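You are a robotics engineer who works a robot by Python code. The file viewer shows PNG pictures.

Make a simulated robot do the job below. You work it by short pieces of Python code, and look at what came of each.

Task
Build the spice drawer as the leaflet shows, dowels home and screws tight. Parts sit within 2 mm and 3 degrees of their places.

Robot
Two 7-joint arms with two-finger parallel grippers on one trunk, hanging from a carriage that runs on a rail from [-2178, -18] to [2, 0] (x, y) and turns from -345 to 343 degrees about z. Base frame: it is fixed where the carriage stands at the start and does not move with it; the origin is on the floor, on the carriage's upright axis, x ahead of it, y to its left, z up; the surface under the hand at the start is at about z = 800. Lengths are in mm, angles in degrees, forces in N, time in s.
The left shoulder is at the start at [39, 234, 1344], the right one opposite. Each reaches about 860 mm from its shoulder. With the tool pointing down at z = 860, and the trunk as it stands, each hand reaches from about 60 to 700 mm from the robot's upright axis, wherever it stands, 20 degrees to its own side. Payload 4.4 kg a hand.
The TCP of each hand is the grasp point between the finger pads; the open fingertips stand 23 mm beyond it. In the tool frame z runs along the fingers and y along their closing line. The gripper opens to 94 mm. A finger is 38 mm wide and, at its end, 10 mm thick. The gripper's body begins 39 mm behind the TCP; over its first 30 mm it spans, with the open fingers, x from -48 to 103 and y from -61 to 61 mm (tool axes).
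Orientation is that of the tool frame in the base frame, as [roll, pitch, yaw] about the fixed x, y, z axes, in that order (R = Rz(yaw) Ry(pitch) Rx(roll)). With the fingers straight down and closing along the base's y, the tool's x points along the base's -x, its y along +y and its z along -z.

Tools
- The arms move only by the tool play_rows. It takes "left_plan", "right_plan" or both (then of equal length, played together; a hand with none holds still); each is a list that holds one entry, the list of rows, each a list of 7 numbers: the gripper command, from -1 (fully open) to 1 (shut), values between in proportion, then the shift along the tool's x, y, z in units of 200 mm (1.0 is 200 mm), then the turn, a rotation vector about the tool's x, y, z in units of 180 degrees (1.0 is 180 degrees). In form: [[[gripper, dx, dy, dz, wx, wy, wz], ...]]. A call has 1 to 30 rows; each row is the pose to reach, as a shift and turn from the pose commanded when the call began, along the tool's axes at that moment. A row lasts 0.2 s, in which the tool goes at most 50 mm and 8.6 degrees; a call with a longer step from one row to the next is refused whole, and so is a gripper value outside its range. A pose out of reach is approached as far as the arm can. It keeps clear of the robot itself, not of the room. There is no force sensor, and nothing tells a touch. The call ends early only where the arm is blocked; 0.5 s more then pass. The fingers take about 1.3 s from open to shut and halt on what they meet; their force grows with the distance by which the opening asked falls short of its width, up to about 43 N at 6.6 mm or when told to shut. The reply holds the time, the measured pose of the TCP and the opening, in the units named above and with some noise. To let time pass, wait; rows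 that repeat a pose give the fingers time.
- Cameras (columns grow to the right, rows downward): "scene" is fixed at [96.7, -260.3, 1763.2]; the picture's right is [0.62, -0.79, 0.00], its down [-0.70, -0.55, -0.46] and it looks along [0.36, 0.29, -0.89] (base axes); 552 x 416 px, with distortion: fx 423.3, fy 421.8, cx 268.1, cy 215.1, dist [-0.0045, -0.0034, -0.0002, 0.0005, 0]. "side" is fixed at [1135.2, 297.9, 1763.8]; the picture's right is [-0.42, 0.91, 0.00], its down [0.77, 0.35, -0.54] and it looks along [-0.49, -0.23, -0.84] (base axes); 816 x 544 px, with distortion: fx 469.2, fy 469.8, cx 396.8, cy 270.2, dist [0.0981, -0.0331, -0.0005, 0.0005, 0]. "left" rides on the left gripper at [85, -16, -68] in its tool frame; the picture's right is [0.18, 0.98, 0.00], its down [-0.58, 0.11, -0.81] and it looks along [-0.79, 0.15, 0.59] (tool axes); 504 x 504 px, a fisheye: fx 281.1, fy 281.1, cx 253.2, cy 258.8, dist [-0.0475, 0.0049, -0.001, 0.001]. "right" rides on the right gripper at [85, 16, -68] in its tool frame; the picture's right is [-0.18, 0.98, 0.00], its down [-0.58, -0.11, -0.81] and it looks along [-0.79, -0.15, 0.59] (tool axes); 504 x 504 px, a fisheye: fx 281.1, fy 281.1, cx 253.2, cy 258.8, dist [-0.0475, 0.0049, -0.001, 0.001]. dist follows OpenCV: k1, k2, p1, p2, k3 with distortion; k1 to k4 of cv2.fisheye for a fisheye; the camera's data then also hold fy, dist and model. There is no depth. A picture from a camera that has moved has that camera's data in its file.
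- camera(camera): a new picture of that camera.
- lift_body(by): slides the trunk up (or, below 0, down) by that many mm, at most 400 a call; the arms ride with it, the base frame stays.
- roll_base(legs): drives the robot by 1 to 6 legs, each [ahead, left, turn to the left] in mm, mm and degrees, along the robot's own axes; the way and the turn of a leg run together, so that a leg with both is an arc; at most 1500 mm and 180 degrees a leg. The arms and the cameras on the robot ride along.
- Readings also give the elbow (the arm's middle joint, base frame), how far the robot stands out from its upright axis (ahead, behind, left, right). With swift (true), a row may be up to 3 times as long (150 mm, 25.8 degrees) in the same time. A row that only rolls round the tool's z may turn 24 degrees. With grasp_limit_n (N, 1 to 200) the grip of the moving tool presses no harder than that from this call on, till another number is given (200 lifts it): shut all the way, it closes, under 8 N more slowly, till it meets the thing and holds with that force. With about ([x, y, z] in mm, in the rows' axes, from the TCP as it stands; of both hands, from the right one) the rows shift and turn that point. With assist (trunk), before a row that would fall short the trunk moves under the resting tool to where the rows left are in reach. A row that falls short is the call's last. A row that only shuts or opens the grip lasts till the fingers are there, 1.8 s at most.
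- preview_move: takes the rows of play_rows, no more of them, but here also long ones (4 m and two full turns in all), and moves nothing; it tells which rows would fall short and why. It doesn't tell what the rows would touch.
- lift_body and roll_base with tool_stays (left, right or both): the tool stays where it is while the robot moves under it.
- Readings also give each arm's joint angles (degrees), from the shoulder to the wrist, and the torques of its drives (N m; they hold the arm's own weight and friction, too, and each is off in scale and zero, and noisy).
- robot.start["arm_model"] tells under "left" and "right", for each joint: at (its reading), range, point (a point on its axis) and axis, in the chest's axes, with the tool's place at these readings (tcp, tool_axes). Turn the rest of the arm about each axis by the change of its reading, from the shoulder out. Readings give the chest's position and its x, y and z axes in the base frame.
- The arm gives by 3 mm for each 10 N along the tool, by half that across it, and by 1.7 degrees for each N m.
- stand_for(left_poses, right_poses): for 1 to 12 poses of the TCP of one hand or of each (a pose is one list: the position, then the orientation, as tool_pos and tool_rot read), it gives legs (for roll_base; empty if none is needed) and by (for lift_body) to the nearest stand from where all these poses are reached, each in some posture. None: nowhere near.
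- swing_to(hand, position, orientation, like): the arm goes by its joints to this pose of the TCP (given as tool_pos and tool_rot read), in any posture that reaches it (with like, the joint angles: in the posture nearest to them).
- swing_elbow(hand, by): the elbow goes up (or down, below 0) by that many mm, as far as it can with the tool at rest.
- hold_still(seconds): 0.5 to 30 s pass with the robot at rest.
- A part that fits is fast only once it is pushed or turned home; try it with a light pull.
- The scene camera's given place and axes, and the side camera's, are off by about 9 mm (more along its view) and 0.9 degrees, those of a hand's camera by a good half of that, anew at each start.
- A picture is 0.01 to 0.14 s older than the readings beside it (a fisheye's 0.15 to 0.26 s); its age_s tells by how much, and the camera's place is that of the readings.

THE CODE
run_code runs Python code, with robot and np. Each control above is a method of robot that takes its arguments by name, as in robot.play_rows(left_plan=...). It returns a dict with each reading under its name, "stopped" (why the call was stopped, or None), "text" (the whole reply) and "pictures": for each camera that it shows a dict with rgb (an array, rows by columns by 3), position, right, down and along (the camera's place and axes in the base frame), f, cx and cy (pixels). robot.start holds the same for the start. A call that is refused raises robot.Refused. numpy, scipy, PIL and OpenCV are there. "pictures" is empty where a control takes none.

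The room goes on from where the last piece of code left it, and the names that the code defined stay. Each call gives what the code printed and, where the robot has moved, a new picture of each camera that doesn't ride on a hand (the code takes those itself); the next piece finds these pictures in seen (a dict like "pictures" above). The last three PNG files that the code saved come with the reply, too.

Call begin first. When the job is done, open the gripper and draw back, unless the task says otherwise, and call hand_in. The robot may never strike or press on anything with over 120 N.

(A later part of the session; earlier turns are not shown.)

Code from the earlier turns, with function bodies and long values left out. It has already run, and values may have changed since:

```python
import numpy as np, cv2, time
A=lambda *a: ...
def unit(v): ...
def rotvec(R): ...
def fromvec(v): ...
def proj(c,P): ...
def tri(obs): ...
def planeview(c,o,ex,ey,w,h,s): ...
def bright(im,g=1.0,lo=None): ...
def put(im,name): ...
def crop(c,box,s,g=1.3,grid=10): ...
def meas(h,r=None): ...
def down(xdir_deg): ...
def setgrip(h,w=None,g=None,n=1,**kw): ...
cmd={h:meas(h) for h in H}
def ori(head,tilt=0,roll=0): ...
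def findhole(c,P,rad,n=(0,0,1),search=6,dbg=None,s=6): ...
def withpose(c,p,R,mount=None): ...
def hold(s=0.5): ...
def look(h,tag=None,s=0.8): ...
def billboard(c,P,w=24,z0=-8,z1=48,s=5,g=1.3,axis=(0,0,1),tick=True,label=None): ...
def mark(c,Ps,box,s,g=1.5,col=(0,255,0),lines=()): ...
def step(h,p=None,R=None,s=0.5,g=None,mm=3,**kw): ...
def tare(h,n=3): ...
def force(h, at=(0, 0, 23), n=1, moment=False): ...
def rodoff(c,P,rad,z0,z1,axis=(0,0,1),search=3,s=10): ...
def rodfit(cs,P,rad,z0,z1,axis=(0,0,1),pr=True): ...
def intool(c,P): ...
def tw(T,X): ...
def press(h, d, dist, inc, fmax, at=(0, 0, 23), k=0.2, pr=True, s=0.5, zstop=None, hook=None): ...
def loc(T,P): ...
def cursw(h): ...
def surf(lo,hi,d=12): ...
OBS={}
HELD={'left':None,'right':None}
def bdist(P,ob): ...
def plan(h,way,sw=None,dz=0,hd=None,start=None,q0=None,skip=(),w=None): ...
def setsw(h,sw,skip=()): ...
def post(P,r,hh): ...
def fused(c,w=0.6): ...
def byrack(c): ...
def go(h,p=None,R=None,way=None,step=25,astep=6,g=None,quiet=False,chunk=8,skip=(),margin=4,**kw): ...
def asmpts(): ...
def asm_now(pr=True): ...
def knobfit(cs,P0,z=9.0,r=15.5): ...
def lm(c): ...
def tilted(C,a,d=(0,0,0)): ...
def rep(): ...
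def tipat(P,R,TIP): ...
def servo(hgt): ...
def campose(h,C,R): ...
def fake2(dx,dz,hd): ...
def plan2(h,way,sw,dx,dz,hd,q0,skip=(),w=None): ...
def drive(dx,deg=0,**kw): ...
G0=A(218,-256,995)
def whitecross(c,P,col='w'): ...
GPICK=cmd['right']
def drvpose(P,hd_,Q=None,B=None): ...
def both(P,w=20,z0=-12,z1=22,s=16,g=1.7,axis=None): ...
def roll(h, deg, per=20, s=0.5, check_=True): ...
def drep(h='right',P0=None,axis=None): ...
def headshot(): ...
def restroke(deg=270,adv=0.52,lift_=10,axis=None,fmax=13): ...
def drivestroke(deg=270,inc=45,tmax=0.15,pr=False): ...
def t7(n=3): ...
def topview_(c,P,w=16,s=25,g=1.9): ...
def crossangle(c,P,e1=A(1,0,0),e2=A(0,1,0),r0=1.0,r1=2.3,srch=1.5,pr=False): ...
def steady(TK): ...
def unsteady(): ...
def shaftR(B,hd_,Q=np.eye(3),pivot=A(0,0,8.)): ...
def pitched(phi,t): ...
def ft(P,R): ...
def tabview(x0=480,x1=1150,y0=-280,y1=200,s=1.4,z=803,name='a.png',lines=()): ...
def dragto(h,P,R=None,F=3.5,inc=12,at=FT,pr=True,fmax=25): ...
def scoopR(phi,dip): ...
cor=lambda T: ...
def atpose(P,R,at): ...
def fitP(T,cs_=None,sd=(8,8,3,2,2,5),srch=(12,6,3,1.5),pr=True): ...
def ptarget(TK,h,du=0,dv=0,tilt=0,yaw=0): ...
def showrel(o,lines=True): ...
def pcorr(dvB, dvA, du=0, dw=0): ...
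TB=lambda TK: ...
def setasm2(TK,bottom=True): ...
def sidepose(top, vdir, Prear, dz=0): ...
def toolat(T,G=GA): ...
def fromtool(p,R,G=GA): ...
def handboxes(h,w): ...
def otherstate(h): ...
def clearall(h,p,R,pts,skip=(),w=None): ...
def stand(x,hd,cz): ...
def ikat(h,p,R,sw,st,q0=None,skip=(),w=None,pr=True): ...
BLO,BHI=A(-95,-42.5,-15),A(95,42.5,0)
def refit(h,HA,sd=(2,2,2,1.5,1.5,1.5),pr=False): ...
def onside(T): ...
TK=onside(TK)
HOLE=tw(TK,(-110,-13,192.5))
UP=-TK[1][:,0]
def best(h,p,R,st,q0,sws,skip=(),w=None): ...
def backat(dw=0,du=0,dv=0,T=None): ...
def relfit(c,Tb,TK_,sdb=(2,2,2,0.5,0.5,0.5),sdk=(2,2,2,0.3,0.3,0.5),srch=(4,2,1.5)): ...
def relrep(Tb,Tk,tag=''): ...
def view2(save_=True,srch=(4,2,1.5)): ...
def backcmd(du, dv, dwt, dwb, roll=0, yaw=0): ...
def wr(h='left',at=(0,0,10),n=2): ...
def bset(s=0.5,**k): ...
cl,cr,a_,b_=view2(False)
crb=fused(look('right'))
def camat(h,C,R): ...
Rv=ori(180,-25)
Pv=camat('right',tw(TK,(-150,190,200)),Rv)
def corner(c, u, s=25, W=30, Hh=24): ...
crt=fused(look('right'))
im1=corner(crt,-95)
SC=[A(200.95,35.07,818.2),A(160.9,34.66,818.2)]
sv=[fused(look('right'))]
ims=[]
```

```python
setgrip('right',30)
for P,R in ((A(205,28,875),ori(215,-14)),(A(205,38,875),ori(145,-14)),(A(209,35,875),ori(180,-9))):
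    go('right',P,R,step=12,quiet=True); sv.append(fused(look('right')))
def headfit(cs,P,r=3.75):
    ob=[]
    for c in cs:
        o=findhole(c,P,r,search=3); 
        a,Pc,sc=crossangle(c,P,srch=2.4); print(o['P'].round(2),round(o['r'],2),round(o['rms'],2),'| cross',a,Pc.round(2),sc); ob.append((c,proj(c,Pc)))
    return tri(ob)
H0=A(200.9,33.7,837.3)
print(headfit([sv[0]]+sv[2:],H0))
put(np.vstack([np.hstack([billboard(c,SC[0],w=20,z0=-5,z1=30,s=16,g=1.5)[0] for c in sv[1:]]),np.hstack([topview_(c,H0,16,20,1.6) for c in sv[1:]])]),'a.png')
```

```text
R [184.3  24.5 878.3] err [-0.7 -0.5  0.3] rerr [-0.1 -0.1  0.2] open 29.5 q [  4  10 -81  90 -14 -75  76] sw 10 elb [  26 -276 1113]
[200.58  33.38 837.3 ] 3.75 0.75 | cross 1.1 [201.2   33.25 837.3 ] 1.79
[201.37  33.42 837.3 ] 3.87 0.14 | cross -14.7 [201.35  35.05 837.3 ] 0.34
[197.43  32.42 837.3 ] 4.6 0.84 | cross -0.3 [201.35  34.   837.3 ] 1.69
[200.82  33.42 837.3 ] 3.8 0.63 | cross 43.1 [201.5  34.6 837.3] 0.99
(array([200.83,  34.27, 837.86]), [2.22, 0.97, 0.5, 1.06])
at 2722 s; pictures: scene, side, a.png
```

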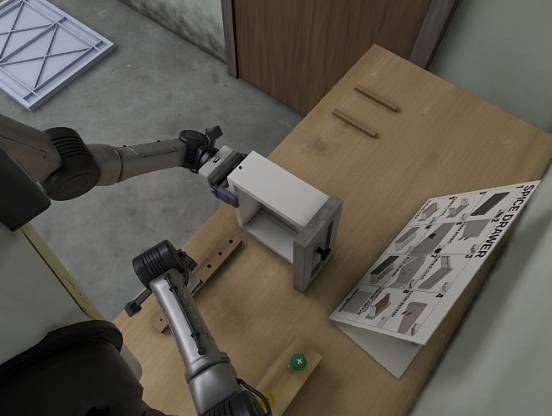

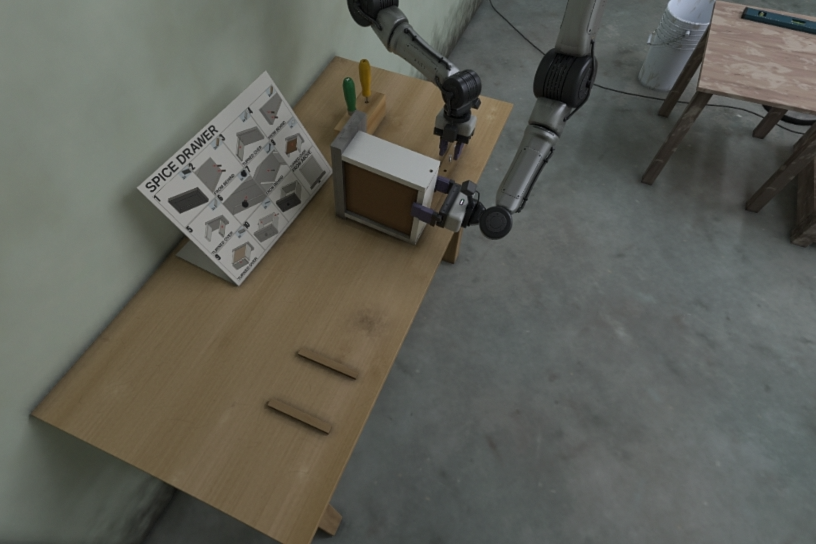

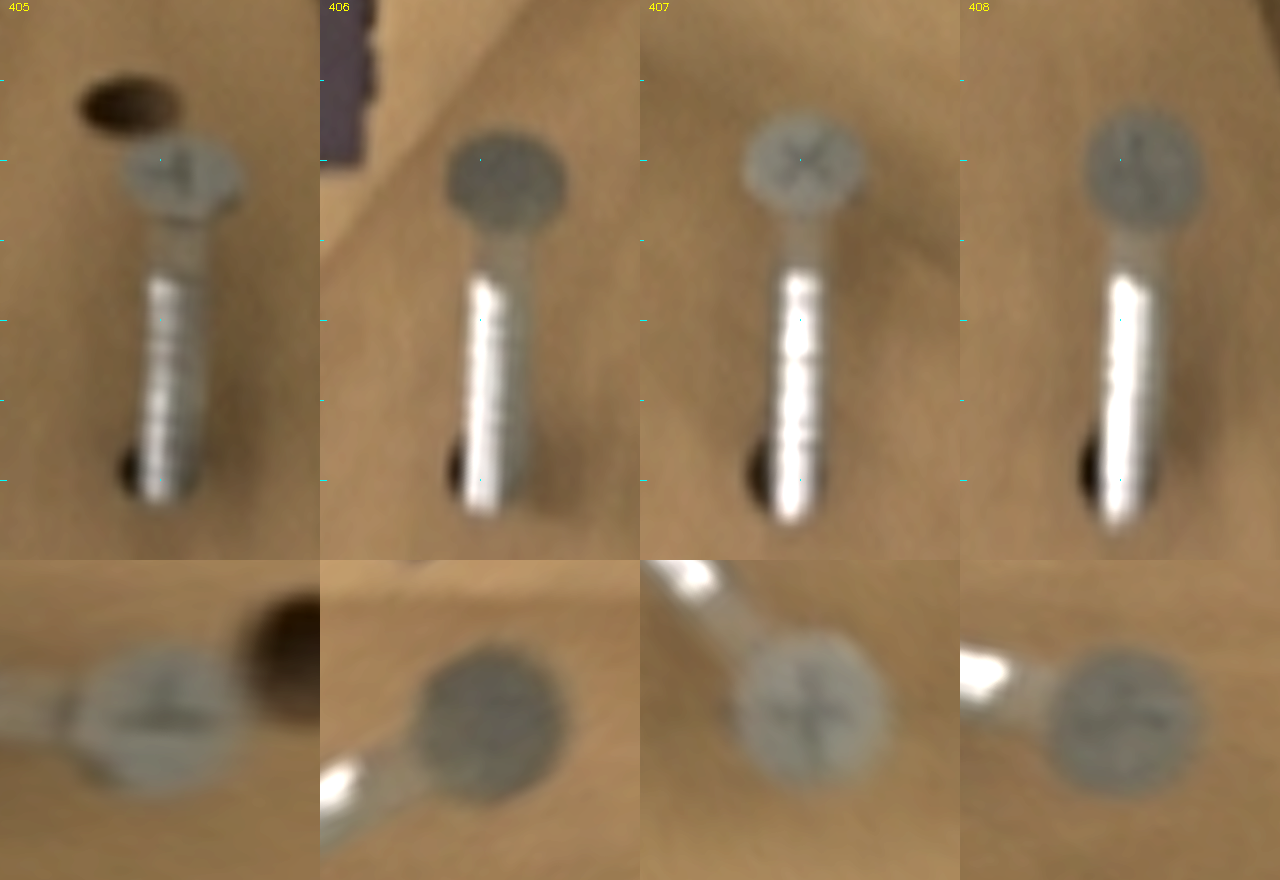

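```python
Rs=ori(180,-9); Hd=A(201.1,34.7,837.4); c3=sv[-1]
p=Hd-Rs@A(8,0,16.5)+(cmd['right'][0]-c3['T'][0])
go('right',p+A(0,0,10),Rs,step=5,skip=('rscrews',),quiet=True); go('right',p,Rs,step=4,skip=('rscrews',),quiet=True); setgrip('right',16,quiet=True)
c=fused(look('right')); off,w,ex,g_=rodoff(c,A(201.1,33.7,837.4),3.75,-0.6,0.6,search=2); print(intool(c,A(201.1,33.7,837.4)+ex*off),w)
a=crop(c,(215,135,295,240),8,1.5)
setgrip('right',g=1,grasp_limit_n=18); hold(0.5)
c=fused(look('right')); b=crop(c,(215,135,295,240),8,1.5)
put(np.hstack([a,b]),'a.png')
```

```text
[ 7.96 -0.71 16.42] 7.105911095105766
R [206.8  35.5 854. ] err [ 0.2  0.7 -1.1] rerr [0.1 0.1 0. ] open 6.2 q [  7   6 -77  81   0 -74  69] sw 15 elb [  58 -251 1113]
at 2728 s; pictures: scene, side, a.png
```

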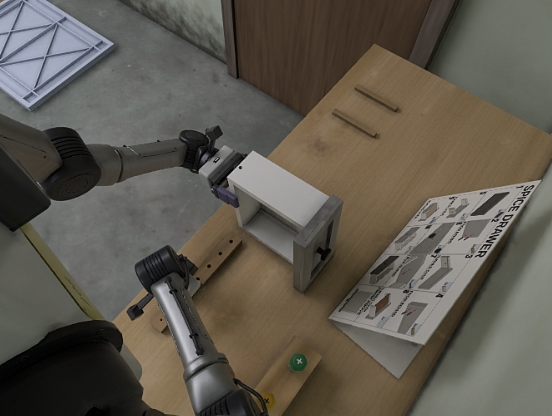

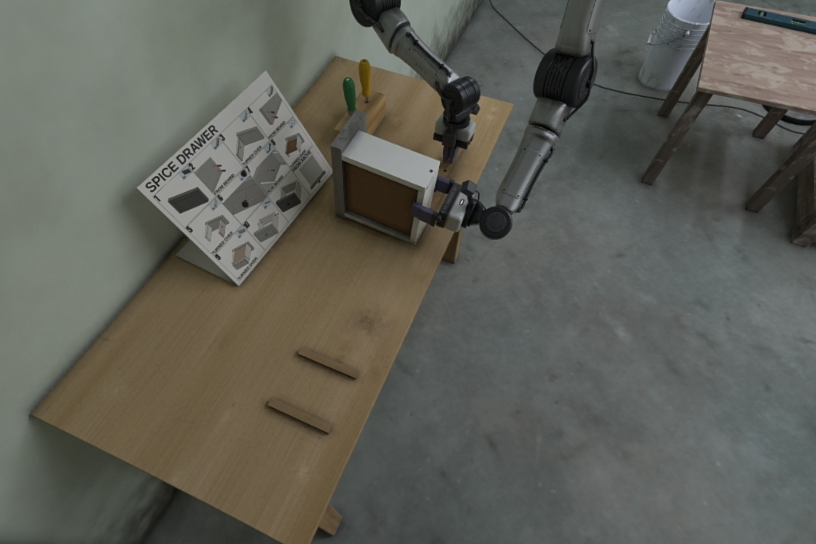

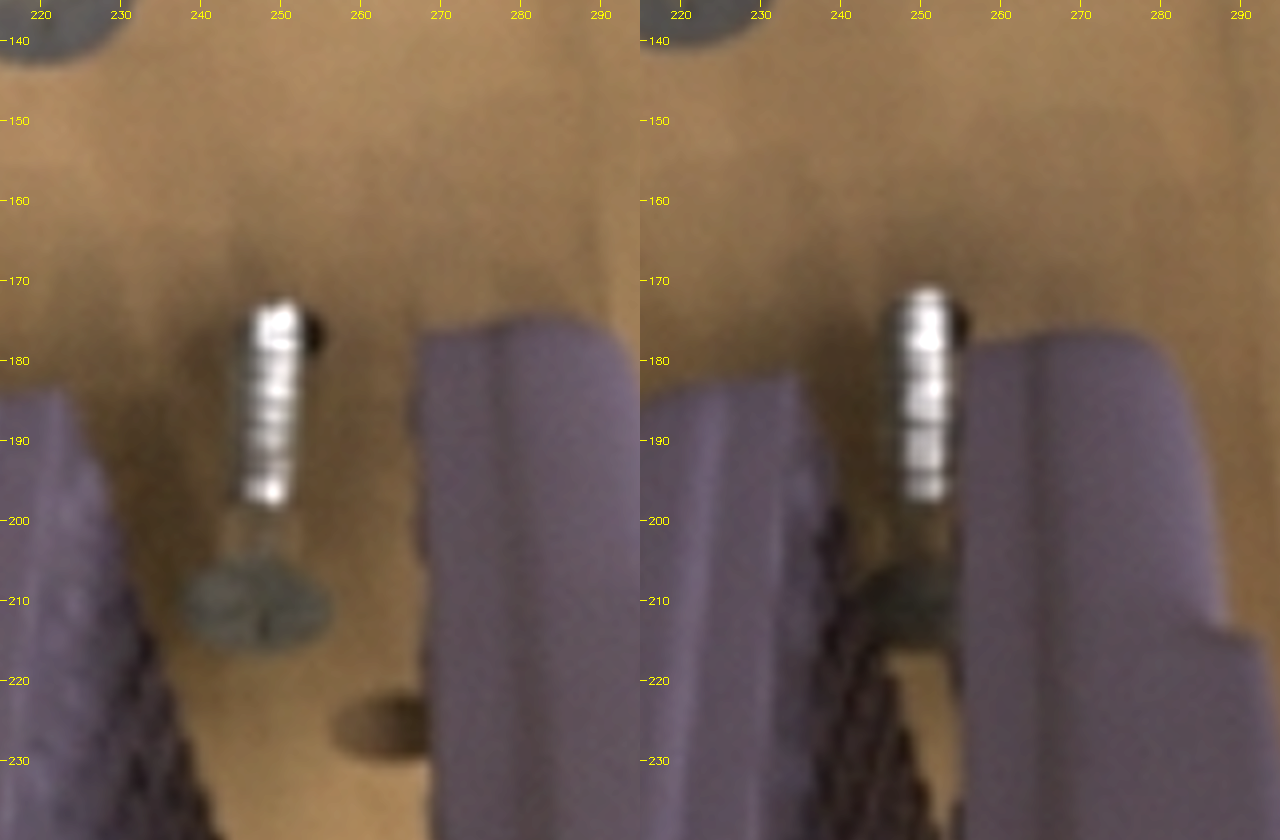

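```python
p=cmd['right'][0].copy()
step('right',p+A(0,0,8),mm=2,s=0); step('right',p+A(0,0,30),mm=4)
c=fused(look('right')); a=crop(c,(215,135,295,240),8,1.5)
OBS['rscrews']=post(SC[1],7,40)
HELD['right']=surf((5,-3,13),(16,3,48),6)
go('right',A(300,62,1060),ori(180,-9),step=20)
c2=fused(look('right')); cL=fused(look('left',s=0))
P=tw(c2['T'],(8,0,16.5)); 
put(np.hstack([a,mark(c2,[P,P-A(0,0,30),P-A(0,0,35)],(215,135,295,240),8,1.3)]),'a.png'); put(bright(cL['rgb'],1.2),'b.png'); print(proj(cL,P))
```

```text
R [ 297.9   63.  1060.3] err [-2.1  1.   0.3] rerr [0.1 0.2 0. ] open 6.2 q [  19   -1  -69  104   10 -106   63] sw 20 elb [ 136 -219 1136]
[552.85 163.59]
at 2736 s; pictures: scene, side, a.png, b.png
```

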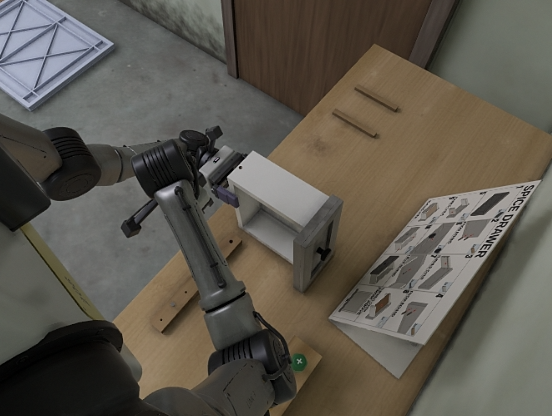

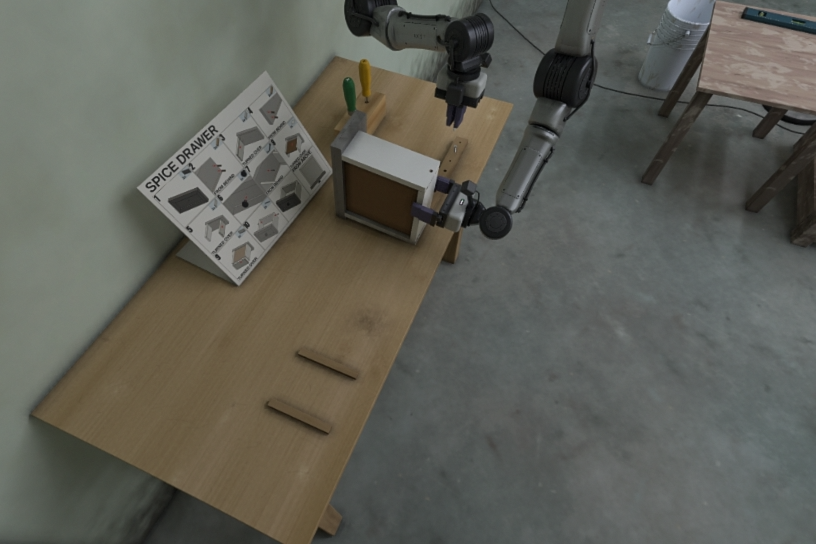

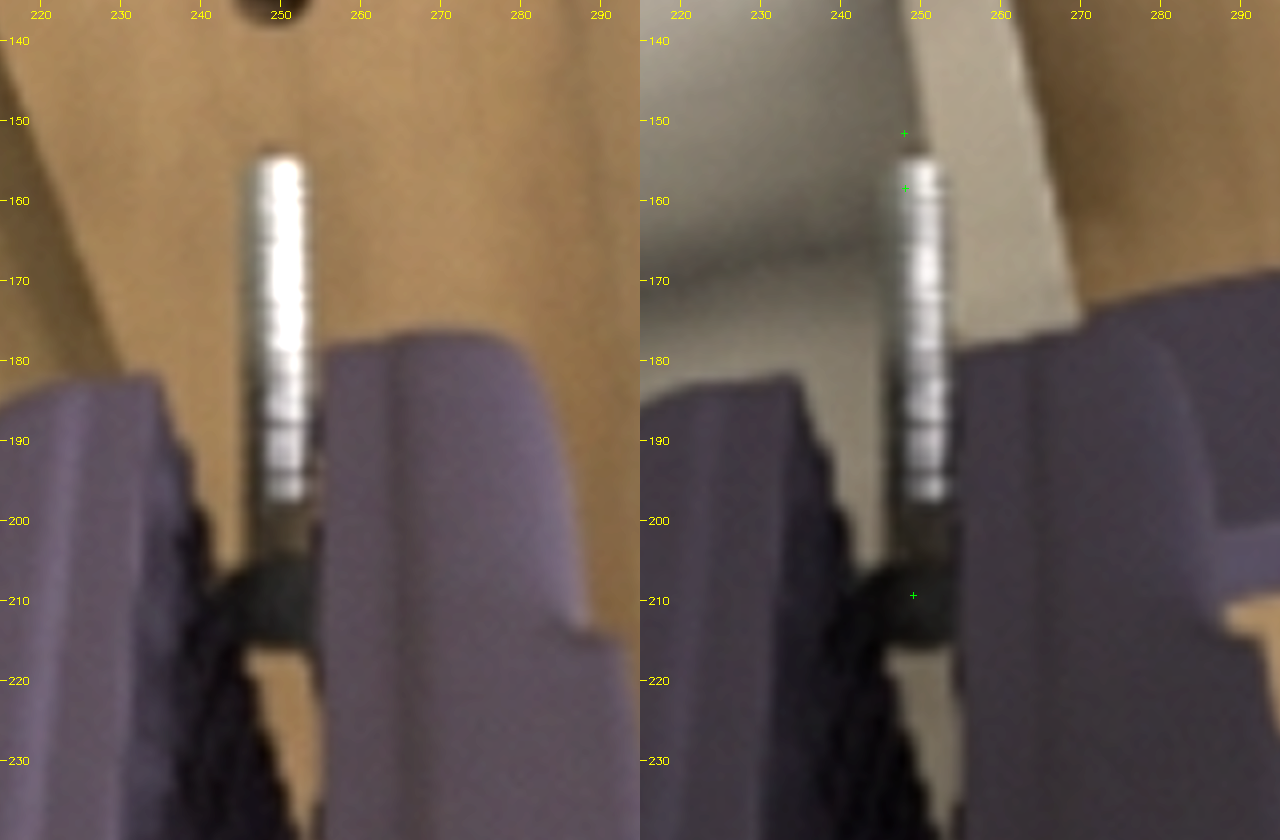

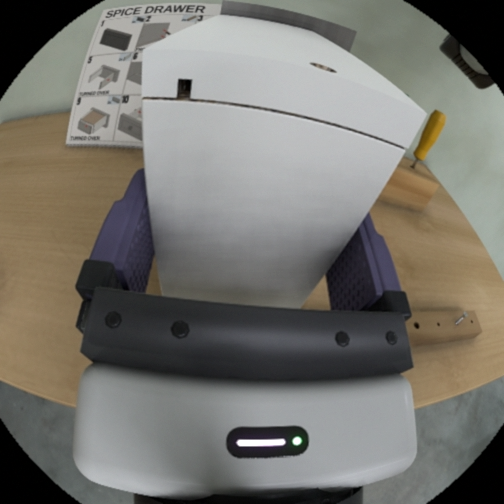

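```python
setsw('right',50)
Qk=fromvec(np.degrees(np.cross(A(0,0,1),UP))); ax=UP
Rk=Qk@ori(180,-9); TIP=A(8,0,16.5)+Rs.T@A(0,0,-34)
print(TIP)
Pv=camat('right',tw(TK,(-235,105,200)),Rk); print(Pv)
go('right',Pv,Rk,step=15)
crt=fused(look('right')); print(loc(TK,crt['position']))
put(np.hstack([corner(crt,-95),cv2.resize(bright(crt['rgb'],1.2),(600,600))]),'a.png')
```

```text
sw 20 -> 51
[13.32  0.   50.08]
[ 416.95   61.22 1095.82]
R [ 416.2   62.1 1095.9] err [-0.7  0.9  0.1] rerr [ 0.1  0.1 -0.1] open 6.2 q [ 51  -1 -84  88  41 -96  76] sw 58 elb [ 301 -239 1251]
[-235.22  105.28  199.99]
at 2740 s; pictures: scene, side, a.png
```

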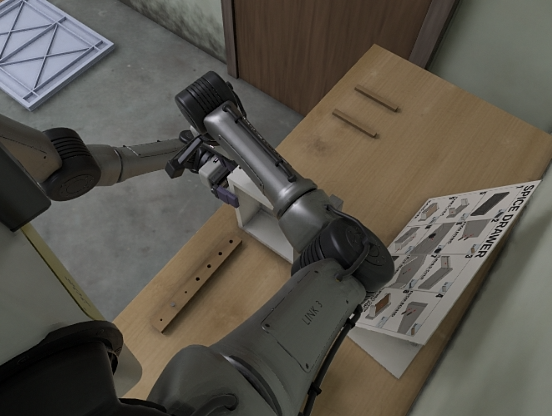

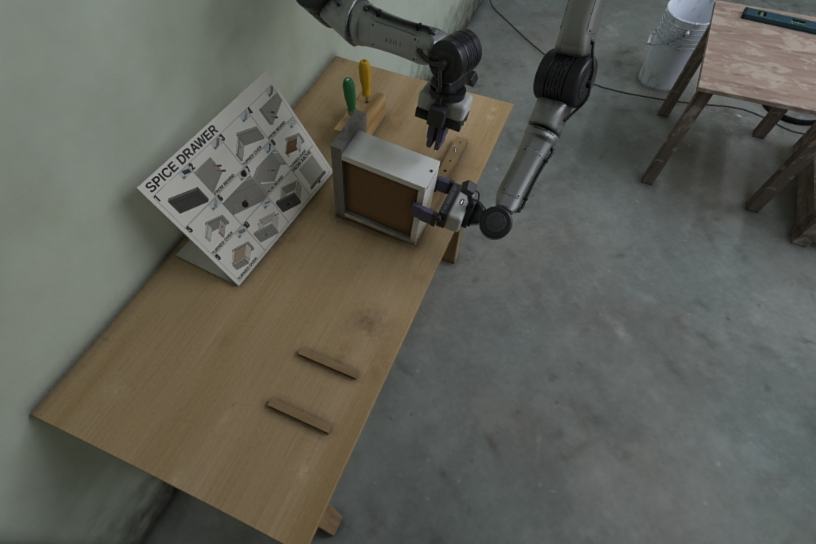

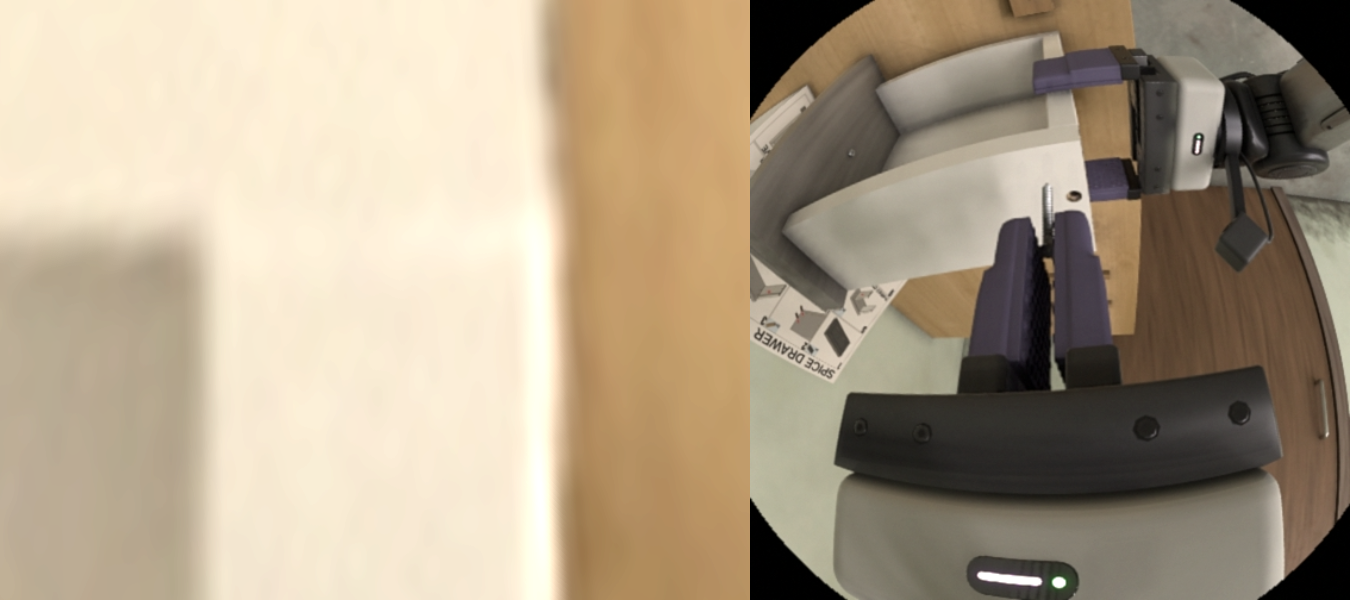

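```python
o=findhole(crt,HOLE,3.9,n=UP,search=3); print(o['P'].round(2),o['r'],o['rms'],HOLE)
def tipat(P,R,TIP): return A(P)-R@TIP
go('right',tipat(HOLE+UP*22,Rk,TIP),Rk,step=10,quiet=True)
go('right',tipat(HOLE+UP*5,Rk,TIP),Rk,step=5,skip=('sideA',))
im,exs,cL,cR=both(HOLE,w=24,z0=-8,z1=24,s=18,g=1.1); print(exs)
o=findhole(cR,HOLE,3.9,n=UP,search=3); print(o['P'].round(2),o['r'],o['rms'])
put(im,'a.png')
```

```text
[ 444.23   63.73 1019.93] 3.929530784259512 0.19026611036376034 [ 442.59   64.11 1019.9 ]
R [ 447.4   69.1 1075.1] err [-0.5  0.5 -1.2] rerr [ 0.1 -0.   0.1] open 6.2 q [ 51  -4 -84  78  40 -92  72] sw 58 elb [ 296 -220 1256]
[array([-0.96,  0.29, -0.02]), array([-0.18, -0.98,  0.08])]
[ 444.63   64.21 1019.89] 3.937811215641986 0.21070641609199417
at 2744 s; pictures: scene, side, a.png
```

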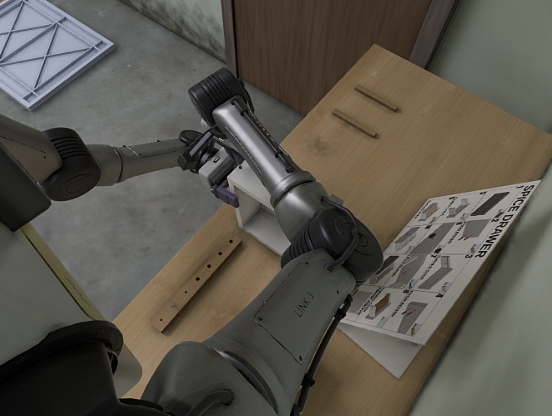

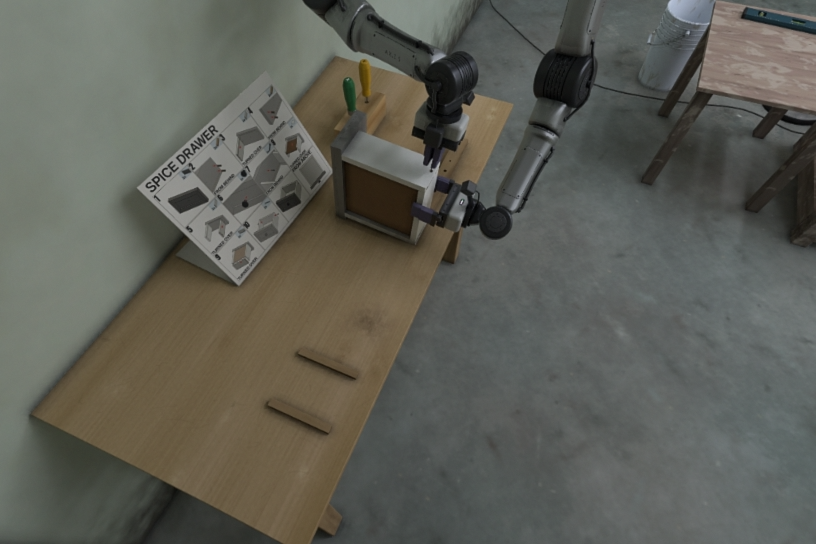

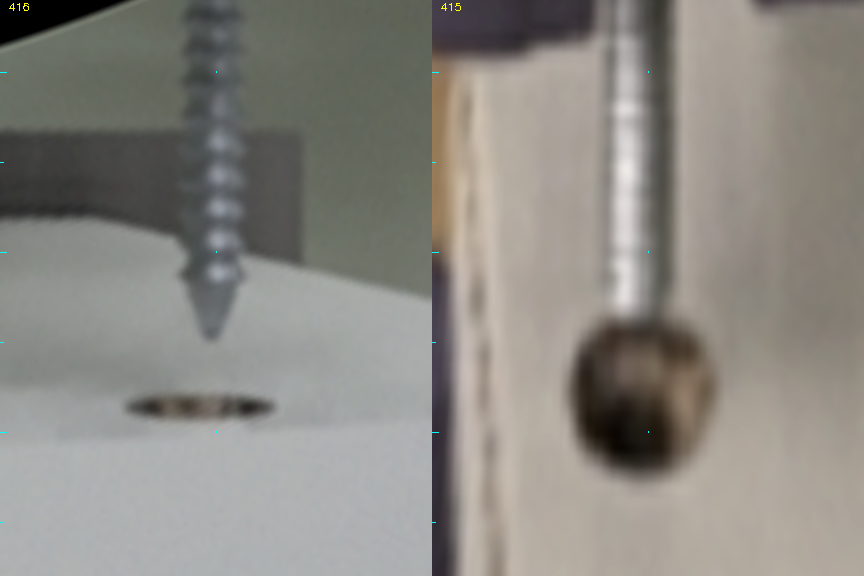

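```python
step('right',cmd['right'][0]+A(0.7,-0.2,0)); tare('right'); tare('left')
pS=cmd['right'][0].copy()
log=press('right',-UP,16,4,2.0,at=TIP,k=0.3)
if log[-1][1]<2: log=press('right',-UP,12,1.3,2.5,at=TIP,k=0.3)
print((pS-meas('right')[0])@UP-3.8, wr())
im,exs,cL,cR=both(HOLE,w=24,z0=-8,z1=24,s=18,g=1.1); put(im,'a.png')
```

```text
4.0 cmd [ 448.6   68.1 1072.3] at [ 449.4   67.5 1072.9] F [-0.2  0.1  0.5] 
 8.0 cmd [ 448.6   67.8 1068.3] at [ 448.3   68.5 1068.7] F [-0.1 -0.  -0.6] 
12.0 cmd [ 448.6   67.5 1064.3] at [ 448.1   67.9 1065.1] F [-0.  -0.5  0.3] 
16.0 cmd [ 448.6   67.1 1060.3] at [ 449.4   68.  1059.8] F [ 0.2  0.3 -0.4] 
 1.3 cmd [ 448.6   67.  1059. ] at [ 447.6   68.3 1059.5] F [-0.  -0.1 -0.3] 
 2.6 cmd [ 448.6   66.9 1057.7] at [ 449.2   67.7 1057.1] F [ 0.  -0.3  0. ] 
 3.9 cmd [ 448.6   66.8 1056.4] at [ 447.6   66.9 1056.7] F [ 0.7 -0.   0.5] 
 5.2 cmd [ 448.6   66.7 1055.1] at [ 448.    67.4 1056.5] F [ 0.3 -0.3  0.1] 
 6.5 cmd [ 448.6   66.6 1053.8] at [ 447.8   67.1 1054.8] F [0.9 0.4 1.9] 
 7.8 cmd [ 448.7   66.5 1052.5] at [ 447.9   67.3 1054.6] F [ 0.4 -0.1  2.1] 
 9.1 cmd [ 448.7   66.4 1051.2] at [ 448.7   67.8 1054.1] F [-0.8 -0.   7.1] 
18.34614578858397 [ 1.8  -0.68 -0.08  0.24  0.32  0.  ]
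at 2760 s; pictures: scene, side, a.png
```

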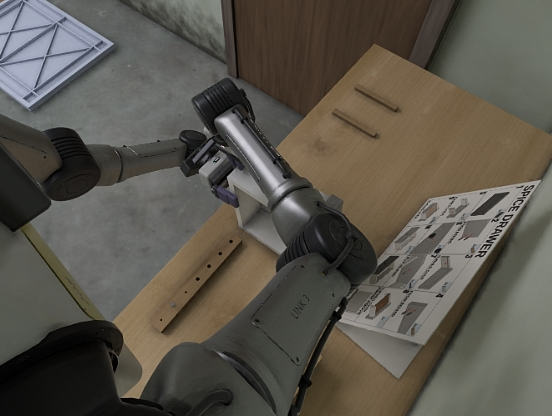

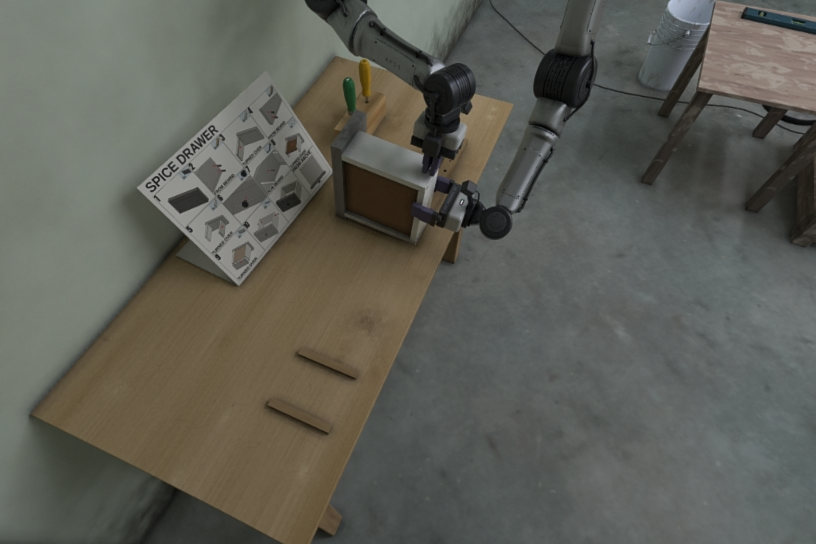

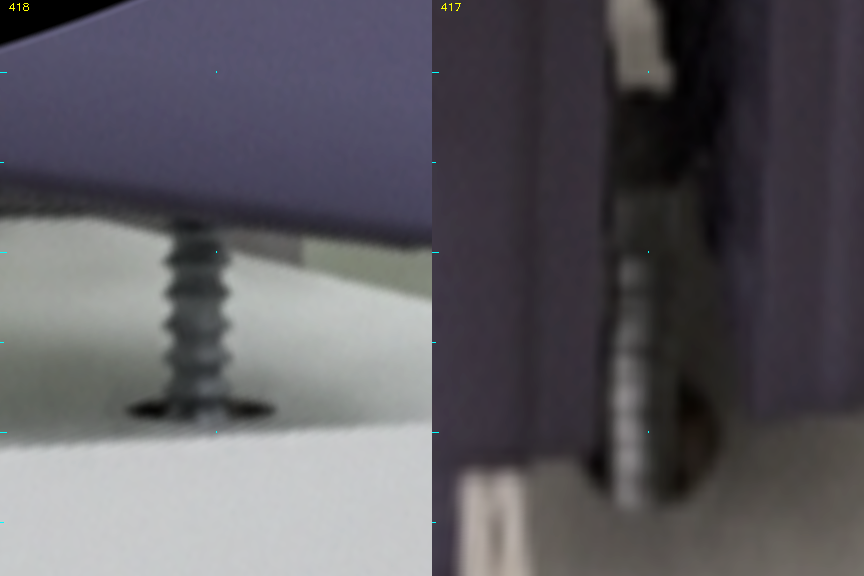

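```python
step('right',cmd['right'][0]+UP*2.3); print(force('right',at=TIP))
setgrip('right',24); HELD['right']=None
go('right',cmd['right'][0]+UP*25,step=8,skip=('sideA',),quiet=True)
setgrip('right',60,grasp_limit_n=200)
im,exs,cL,cR=both(HOLE,w=24,z0=-8,z1=24,s=18,g=1.2)
HOLE2=A(443.6,64.1,1020.3); HEAD=HOLE2+UP*17
OBS['wscrew']=((HOLE2,Qk),A(-4,-4,0),A(4,4,18))
print(crossangle(cR,HEAD,Qk[:,0],Qk[:,1],srch=2.4))
put(np.hstack([im,cv2.resize(topview_(cR,HEAD,16,25,1.6),(576,576))]),'a.png')
```

```text
[0.67 0.56 2.9 ]
R [ 448.9   66.6 1054.1] err [ 0.2 -0.   0.6] rerr [ 0. -0. -0.] open 24.4 q [ 50  -4 -84  76  39 -89  70] sw 58 elb [ 294 -218 1246]
R [ 448.9   69.3 1077.2] err [ 0.2  0.7 -1.3] rerr [ 0. -0. -0.] open 60.5 q [ 52  -4 -84  78  41 -92  72] sw 59 elb [ 302 -219 1258]
(np.float64(0.7), array([ 443.3 ,   64.41, 1037.33]), np.float64(1.26))
at 2765 s; pictures: scene, side, a.png
```

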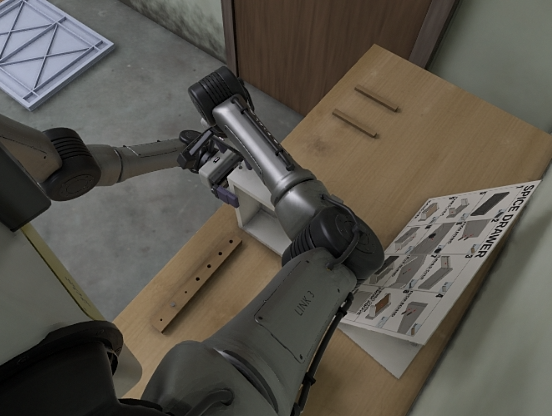

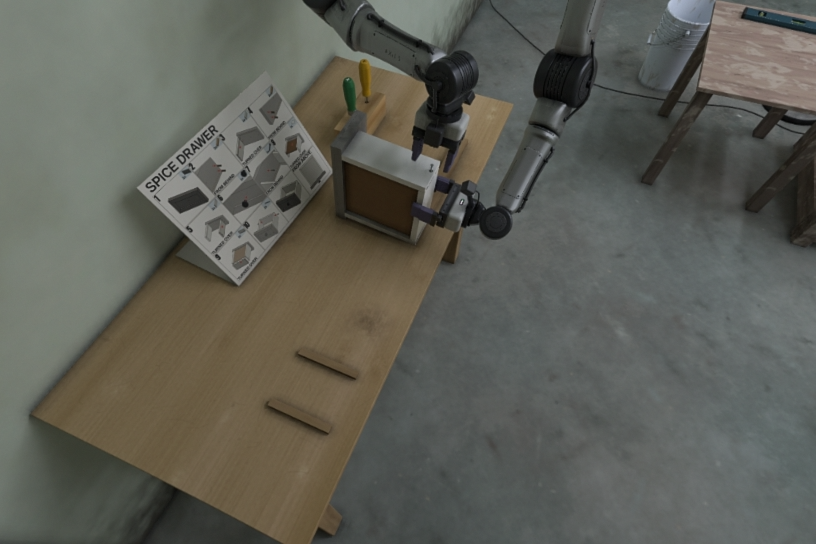

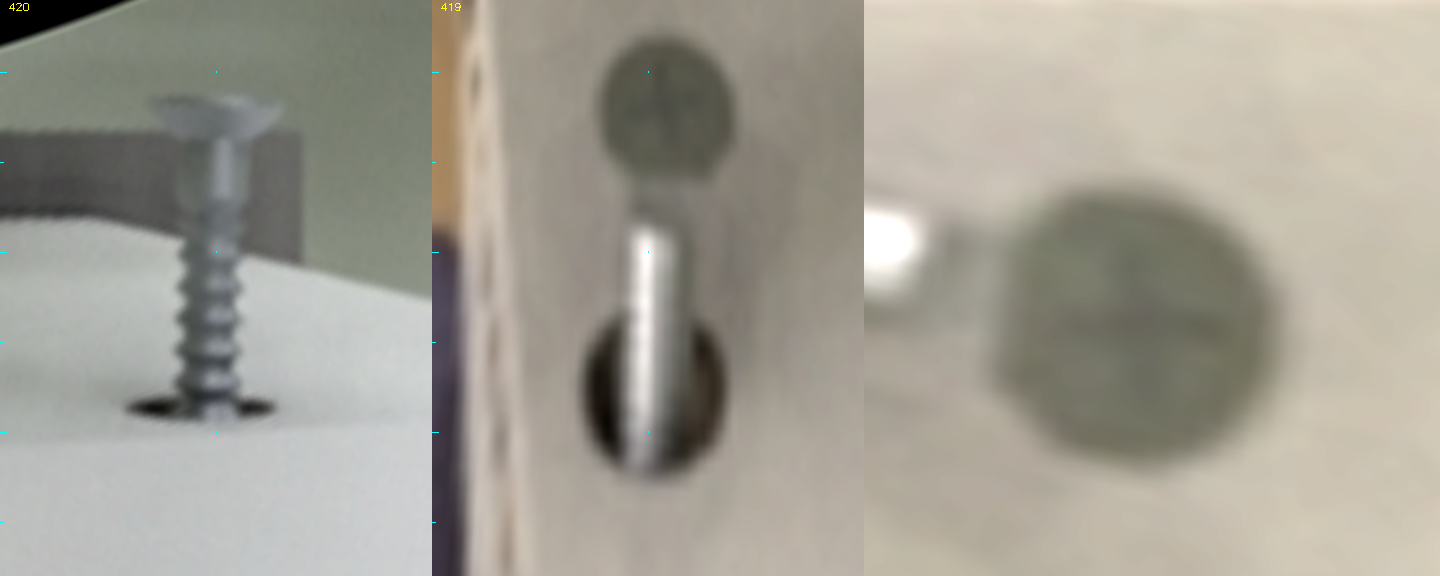

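```python
go('right',A(330,40,1085),ori(180,-9),step=20)
setsw('right',30)
WD=[(A(260,-80,1050),down(175)),(A(240,-200,1045),down(170)),(A(240,-255,1040),down(168))]
for sw in (10,25): plan('right',WD,sw=sw)
```

```text
R [ 329.8   40.4 1084. ] err [-0.2  0.4 -1. ] rerr [0.1 0.1 0. ] open 60.5 q [ 44   6 -87 106  36 -98  85] sw 54 elb [ 264 -284 1217]
sw 54 -> 32
[('fing-green', 24), ('arm-yellow', 33), ('body-front', 70)] res 0 lim [ 50  20  91  16 156   2 123] q [ -16    9   -9  127    7 -110   18]
[('fing-green', 24), ('arm-yellow', 46), ('arm-wall', 52)] res 0 lim [ 53  26  81  16 145   5 109] q [ -13   22  -18  127   16 -107   32]
at 2768 s; pictures: scene, side
```

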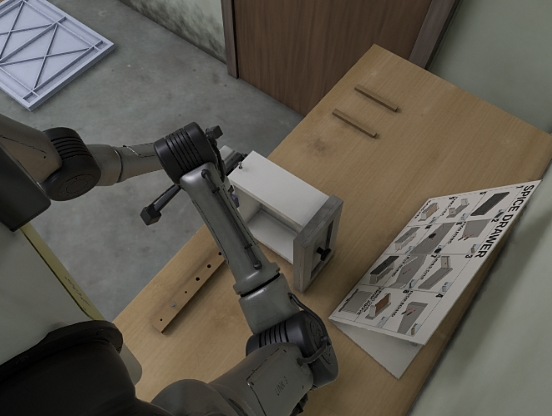

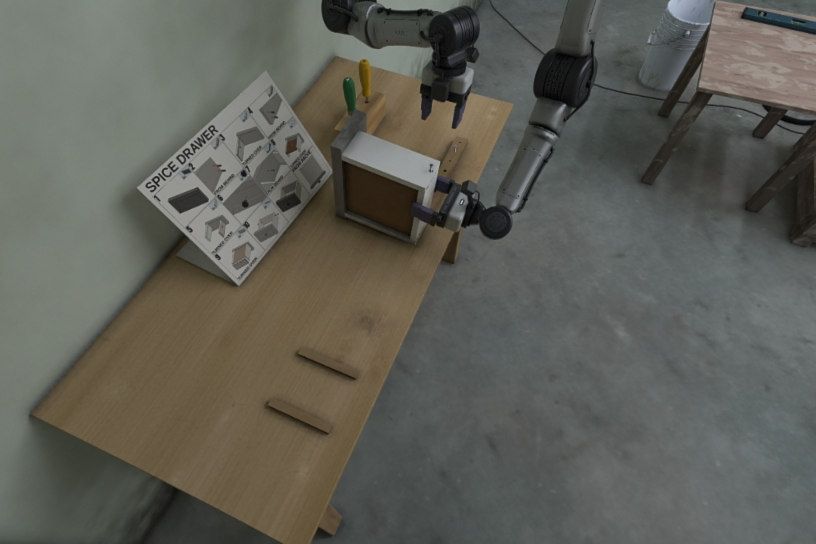

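```python
gv=[]
go('right',A(270,-70,1045),ori(178,-8),step=18,quiet=True); print(cursw('right'))
go('right',A(255,-190,1042),ori(175,-6),step=18); gv.append(fused(look('right')))
go('right',A(250,-255,1040),ori(170,-4),step=15); gv.append(fused(look('right')))
go('right',A(220,-255,1040),ori(168,-3),step=15); gv.append(fused(look('right')))
G0=A(217,-256,996)
put(np.hstack([bright(planeview(c,G0+A(-22,22,0),A(1,0,0),A(0,-1,0),44,44,12),1.3) for c in gv]),'a.png')
put(np.hstack([bright(c['rgb'],1.2) for c in gv]),'b.png')
```

```text
35.40364026700258
CLEARANCE 3 ([('arm-wall', -1), ('fing-green', 67), ('body-front', 72)], 0, array([ 83,  55,  82,  19, 142,  17, 105]), array([ 17,  32, -65, 125,  22, -98,  67]))
R [ 264.5 -122.3 1043.8] err [ 0.9 -0.9  0.1] rerr [ 0.1  0.  -0.1] open 60.5 q [ 17  29 -66 124  21 -99  67] sw 41 elb [  93 -408 1164]
Traceback (most recent call last):
  File "code280", line 4, in <module>
    go('right',A(255,-190,1042),ori(175,-6),step=18); gv.append(fused(look('right')))
    ~~^^^^^^^^^^^^^^^^^^^^^^^^^^^^^^^^^^^^^^^^^^^^^^
Stop: clearance
at 2771 s; pictures: scene, side
```

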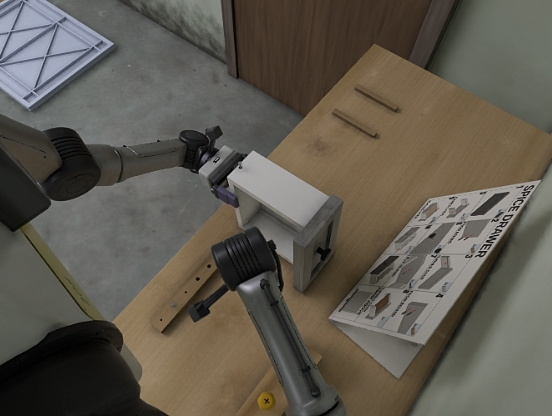

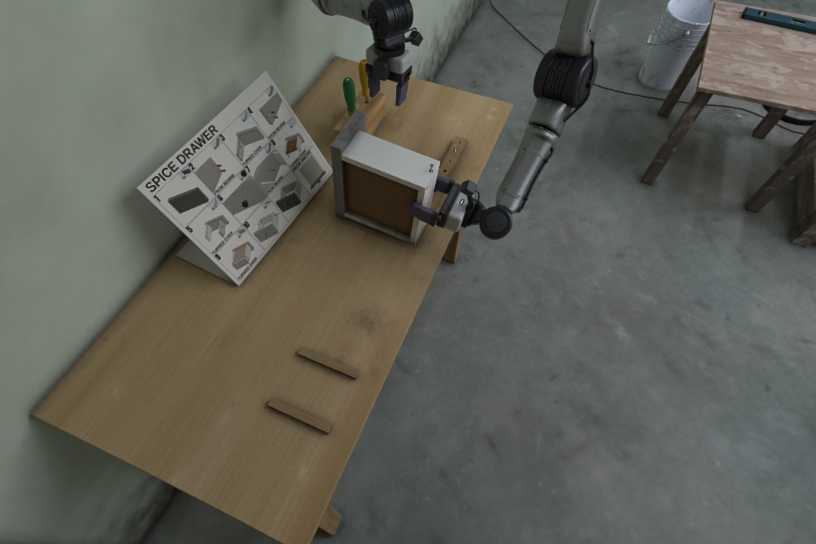

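```python
setsw('right',12)
go('right',A(255,-190,1042),ori(175,-6),step=15); gv.append(fused(look('right')))
if cursw('right')>22: setsw('right',12)
go('right',A(250,-255,1040),ori(170,-4),step=15); gv.append(fused(look('right')))
go('right',A(220,-255,1040),ori(168,-3),step=15); gv.append(fused(look('right')))
G0=A(217,-256,996)
put(np.hstack([bright(planeview(c,G0+A(-22,22,0),A(1,0,0),A(0,-1,0),44,44,12),1.3) for c in gv]),'a.png')
put(np.hstack([bright(c['rgb'],1.2) for c in gv]),'b.png')
```

```text
sw 41 -> 17
R [ 254.3 -189.7 1041.2] err [-0.7  0.3 -0.8] rerr [-0.3 -0.2  0.3] open 60.5 q [  -4   26  -38  127   13 -102   42] sw 27 elb [ -18 -380 1139]
sw 27 -> 18
R [ 249.8 -255.7 1040.6] err [-0.2 -0.7  0.6] rerr [-0.2 -0.3  0.1] open 60.5 q [ -12   25  -21  127   16 -102   34] sw 29 elb [ -57 -376 1142]
R [ 219.4 -256.1 1041.3] err [-0.6 -1.1  1.3] rerr [-0.1 -0.3  0.3] open 60.5 q [ -17   26  -20  131   15 -102   36] sw 29 elb [ -86 -377 1149]
at 2779 s; pictures: scene, side, a.png, b.png
```

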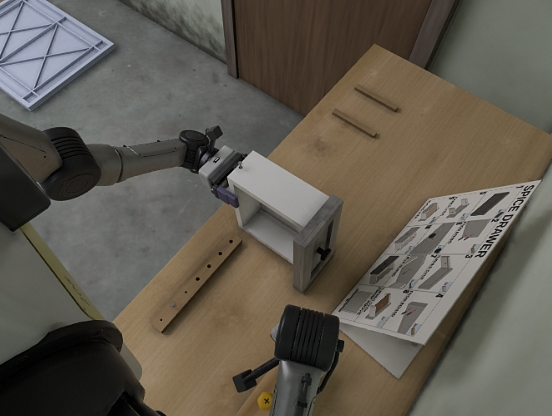

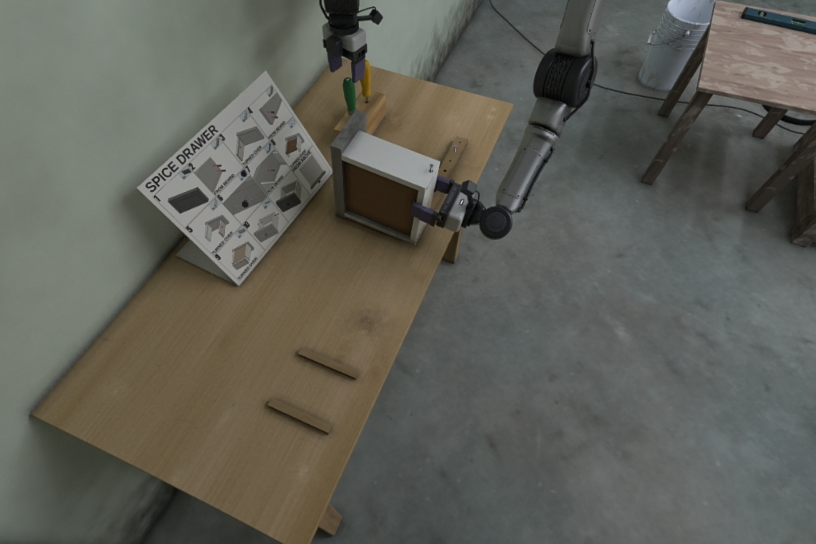

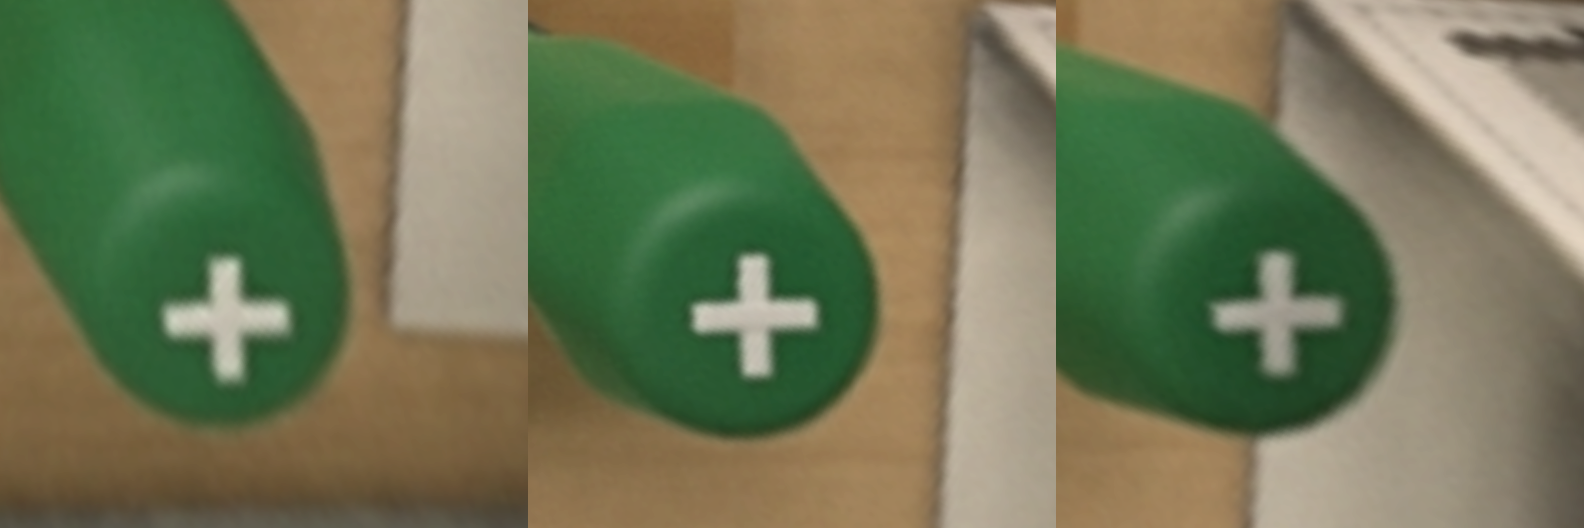

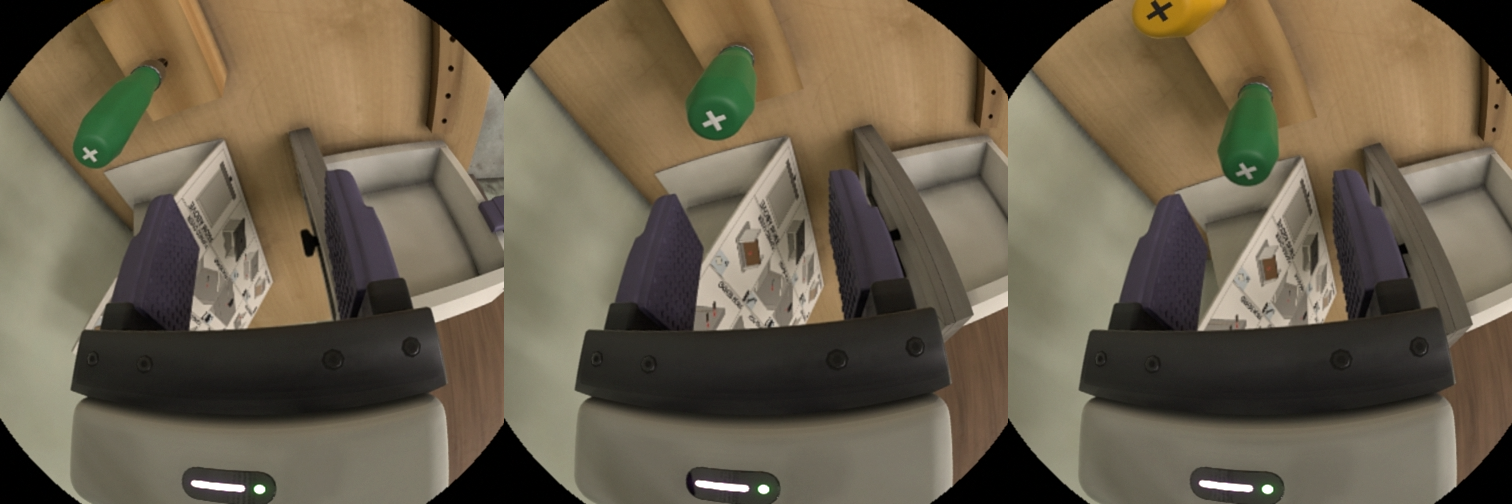

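```python
pp=[(195+228/12,-234-319/12),(195+(755-528)/12,-234-316/12),(195+(1277-1056)/12,-234-313/12)]
GT,res=tri([(c,proj(c,A(*p,996))) for c,p in zip(gv,pp)]); print(GT,res)
GP=rodfit(gv,A(216,-256.5,900),12.3,-2,3)
print([ (o['P'].round(1),round(o['r'],1),round(o['rms'],2)) for o in [findhole(gv[0],A(216.5,-255,870.5),5,search=3)]])
gax=unit(GT-GP); print(gax*57.3)
put(np.hstack([mark(c,[GT,GP],(u-70,v-90,u+90,v+50),4,1.3,lines=[(GT,GT-gax*125)]) for c in gv for u,v in [proj(c,GT).astype(int)]]),'a.png')
print(GPICK[0],rotvec(GPICK[1]@down(181.5).T))
```

```text
[ 213.76 -260.27  996.06] [0.47, 0.27, 0.71]
rod [ 215.64 -258.54  900.  ] res [ 0.1 -0.3  0.2] w 25.14
[(array([ 216.5, -254.8,  870.5]), np.float64(4.9), np.float64(0.87))]
[-1.12 -1.03 57.28]
[ 218.88 -257.51  974.43] [0.62 0.62 0.  ]
at 2779 s; pictures: a.png
```

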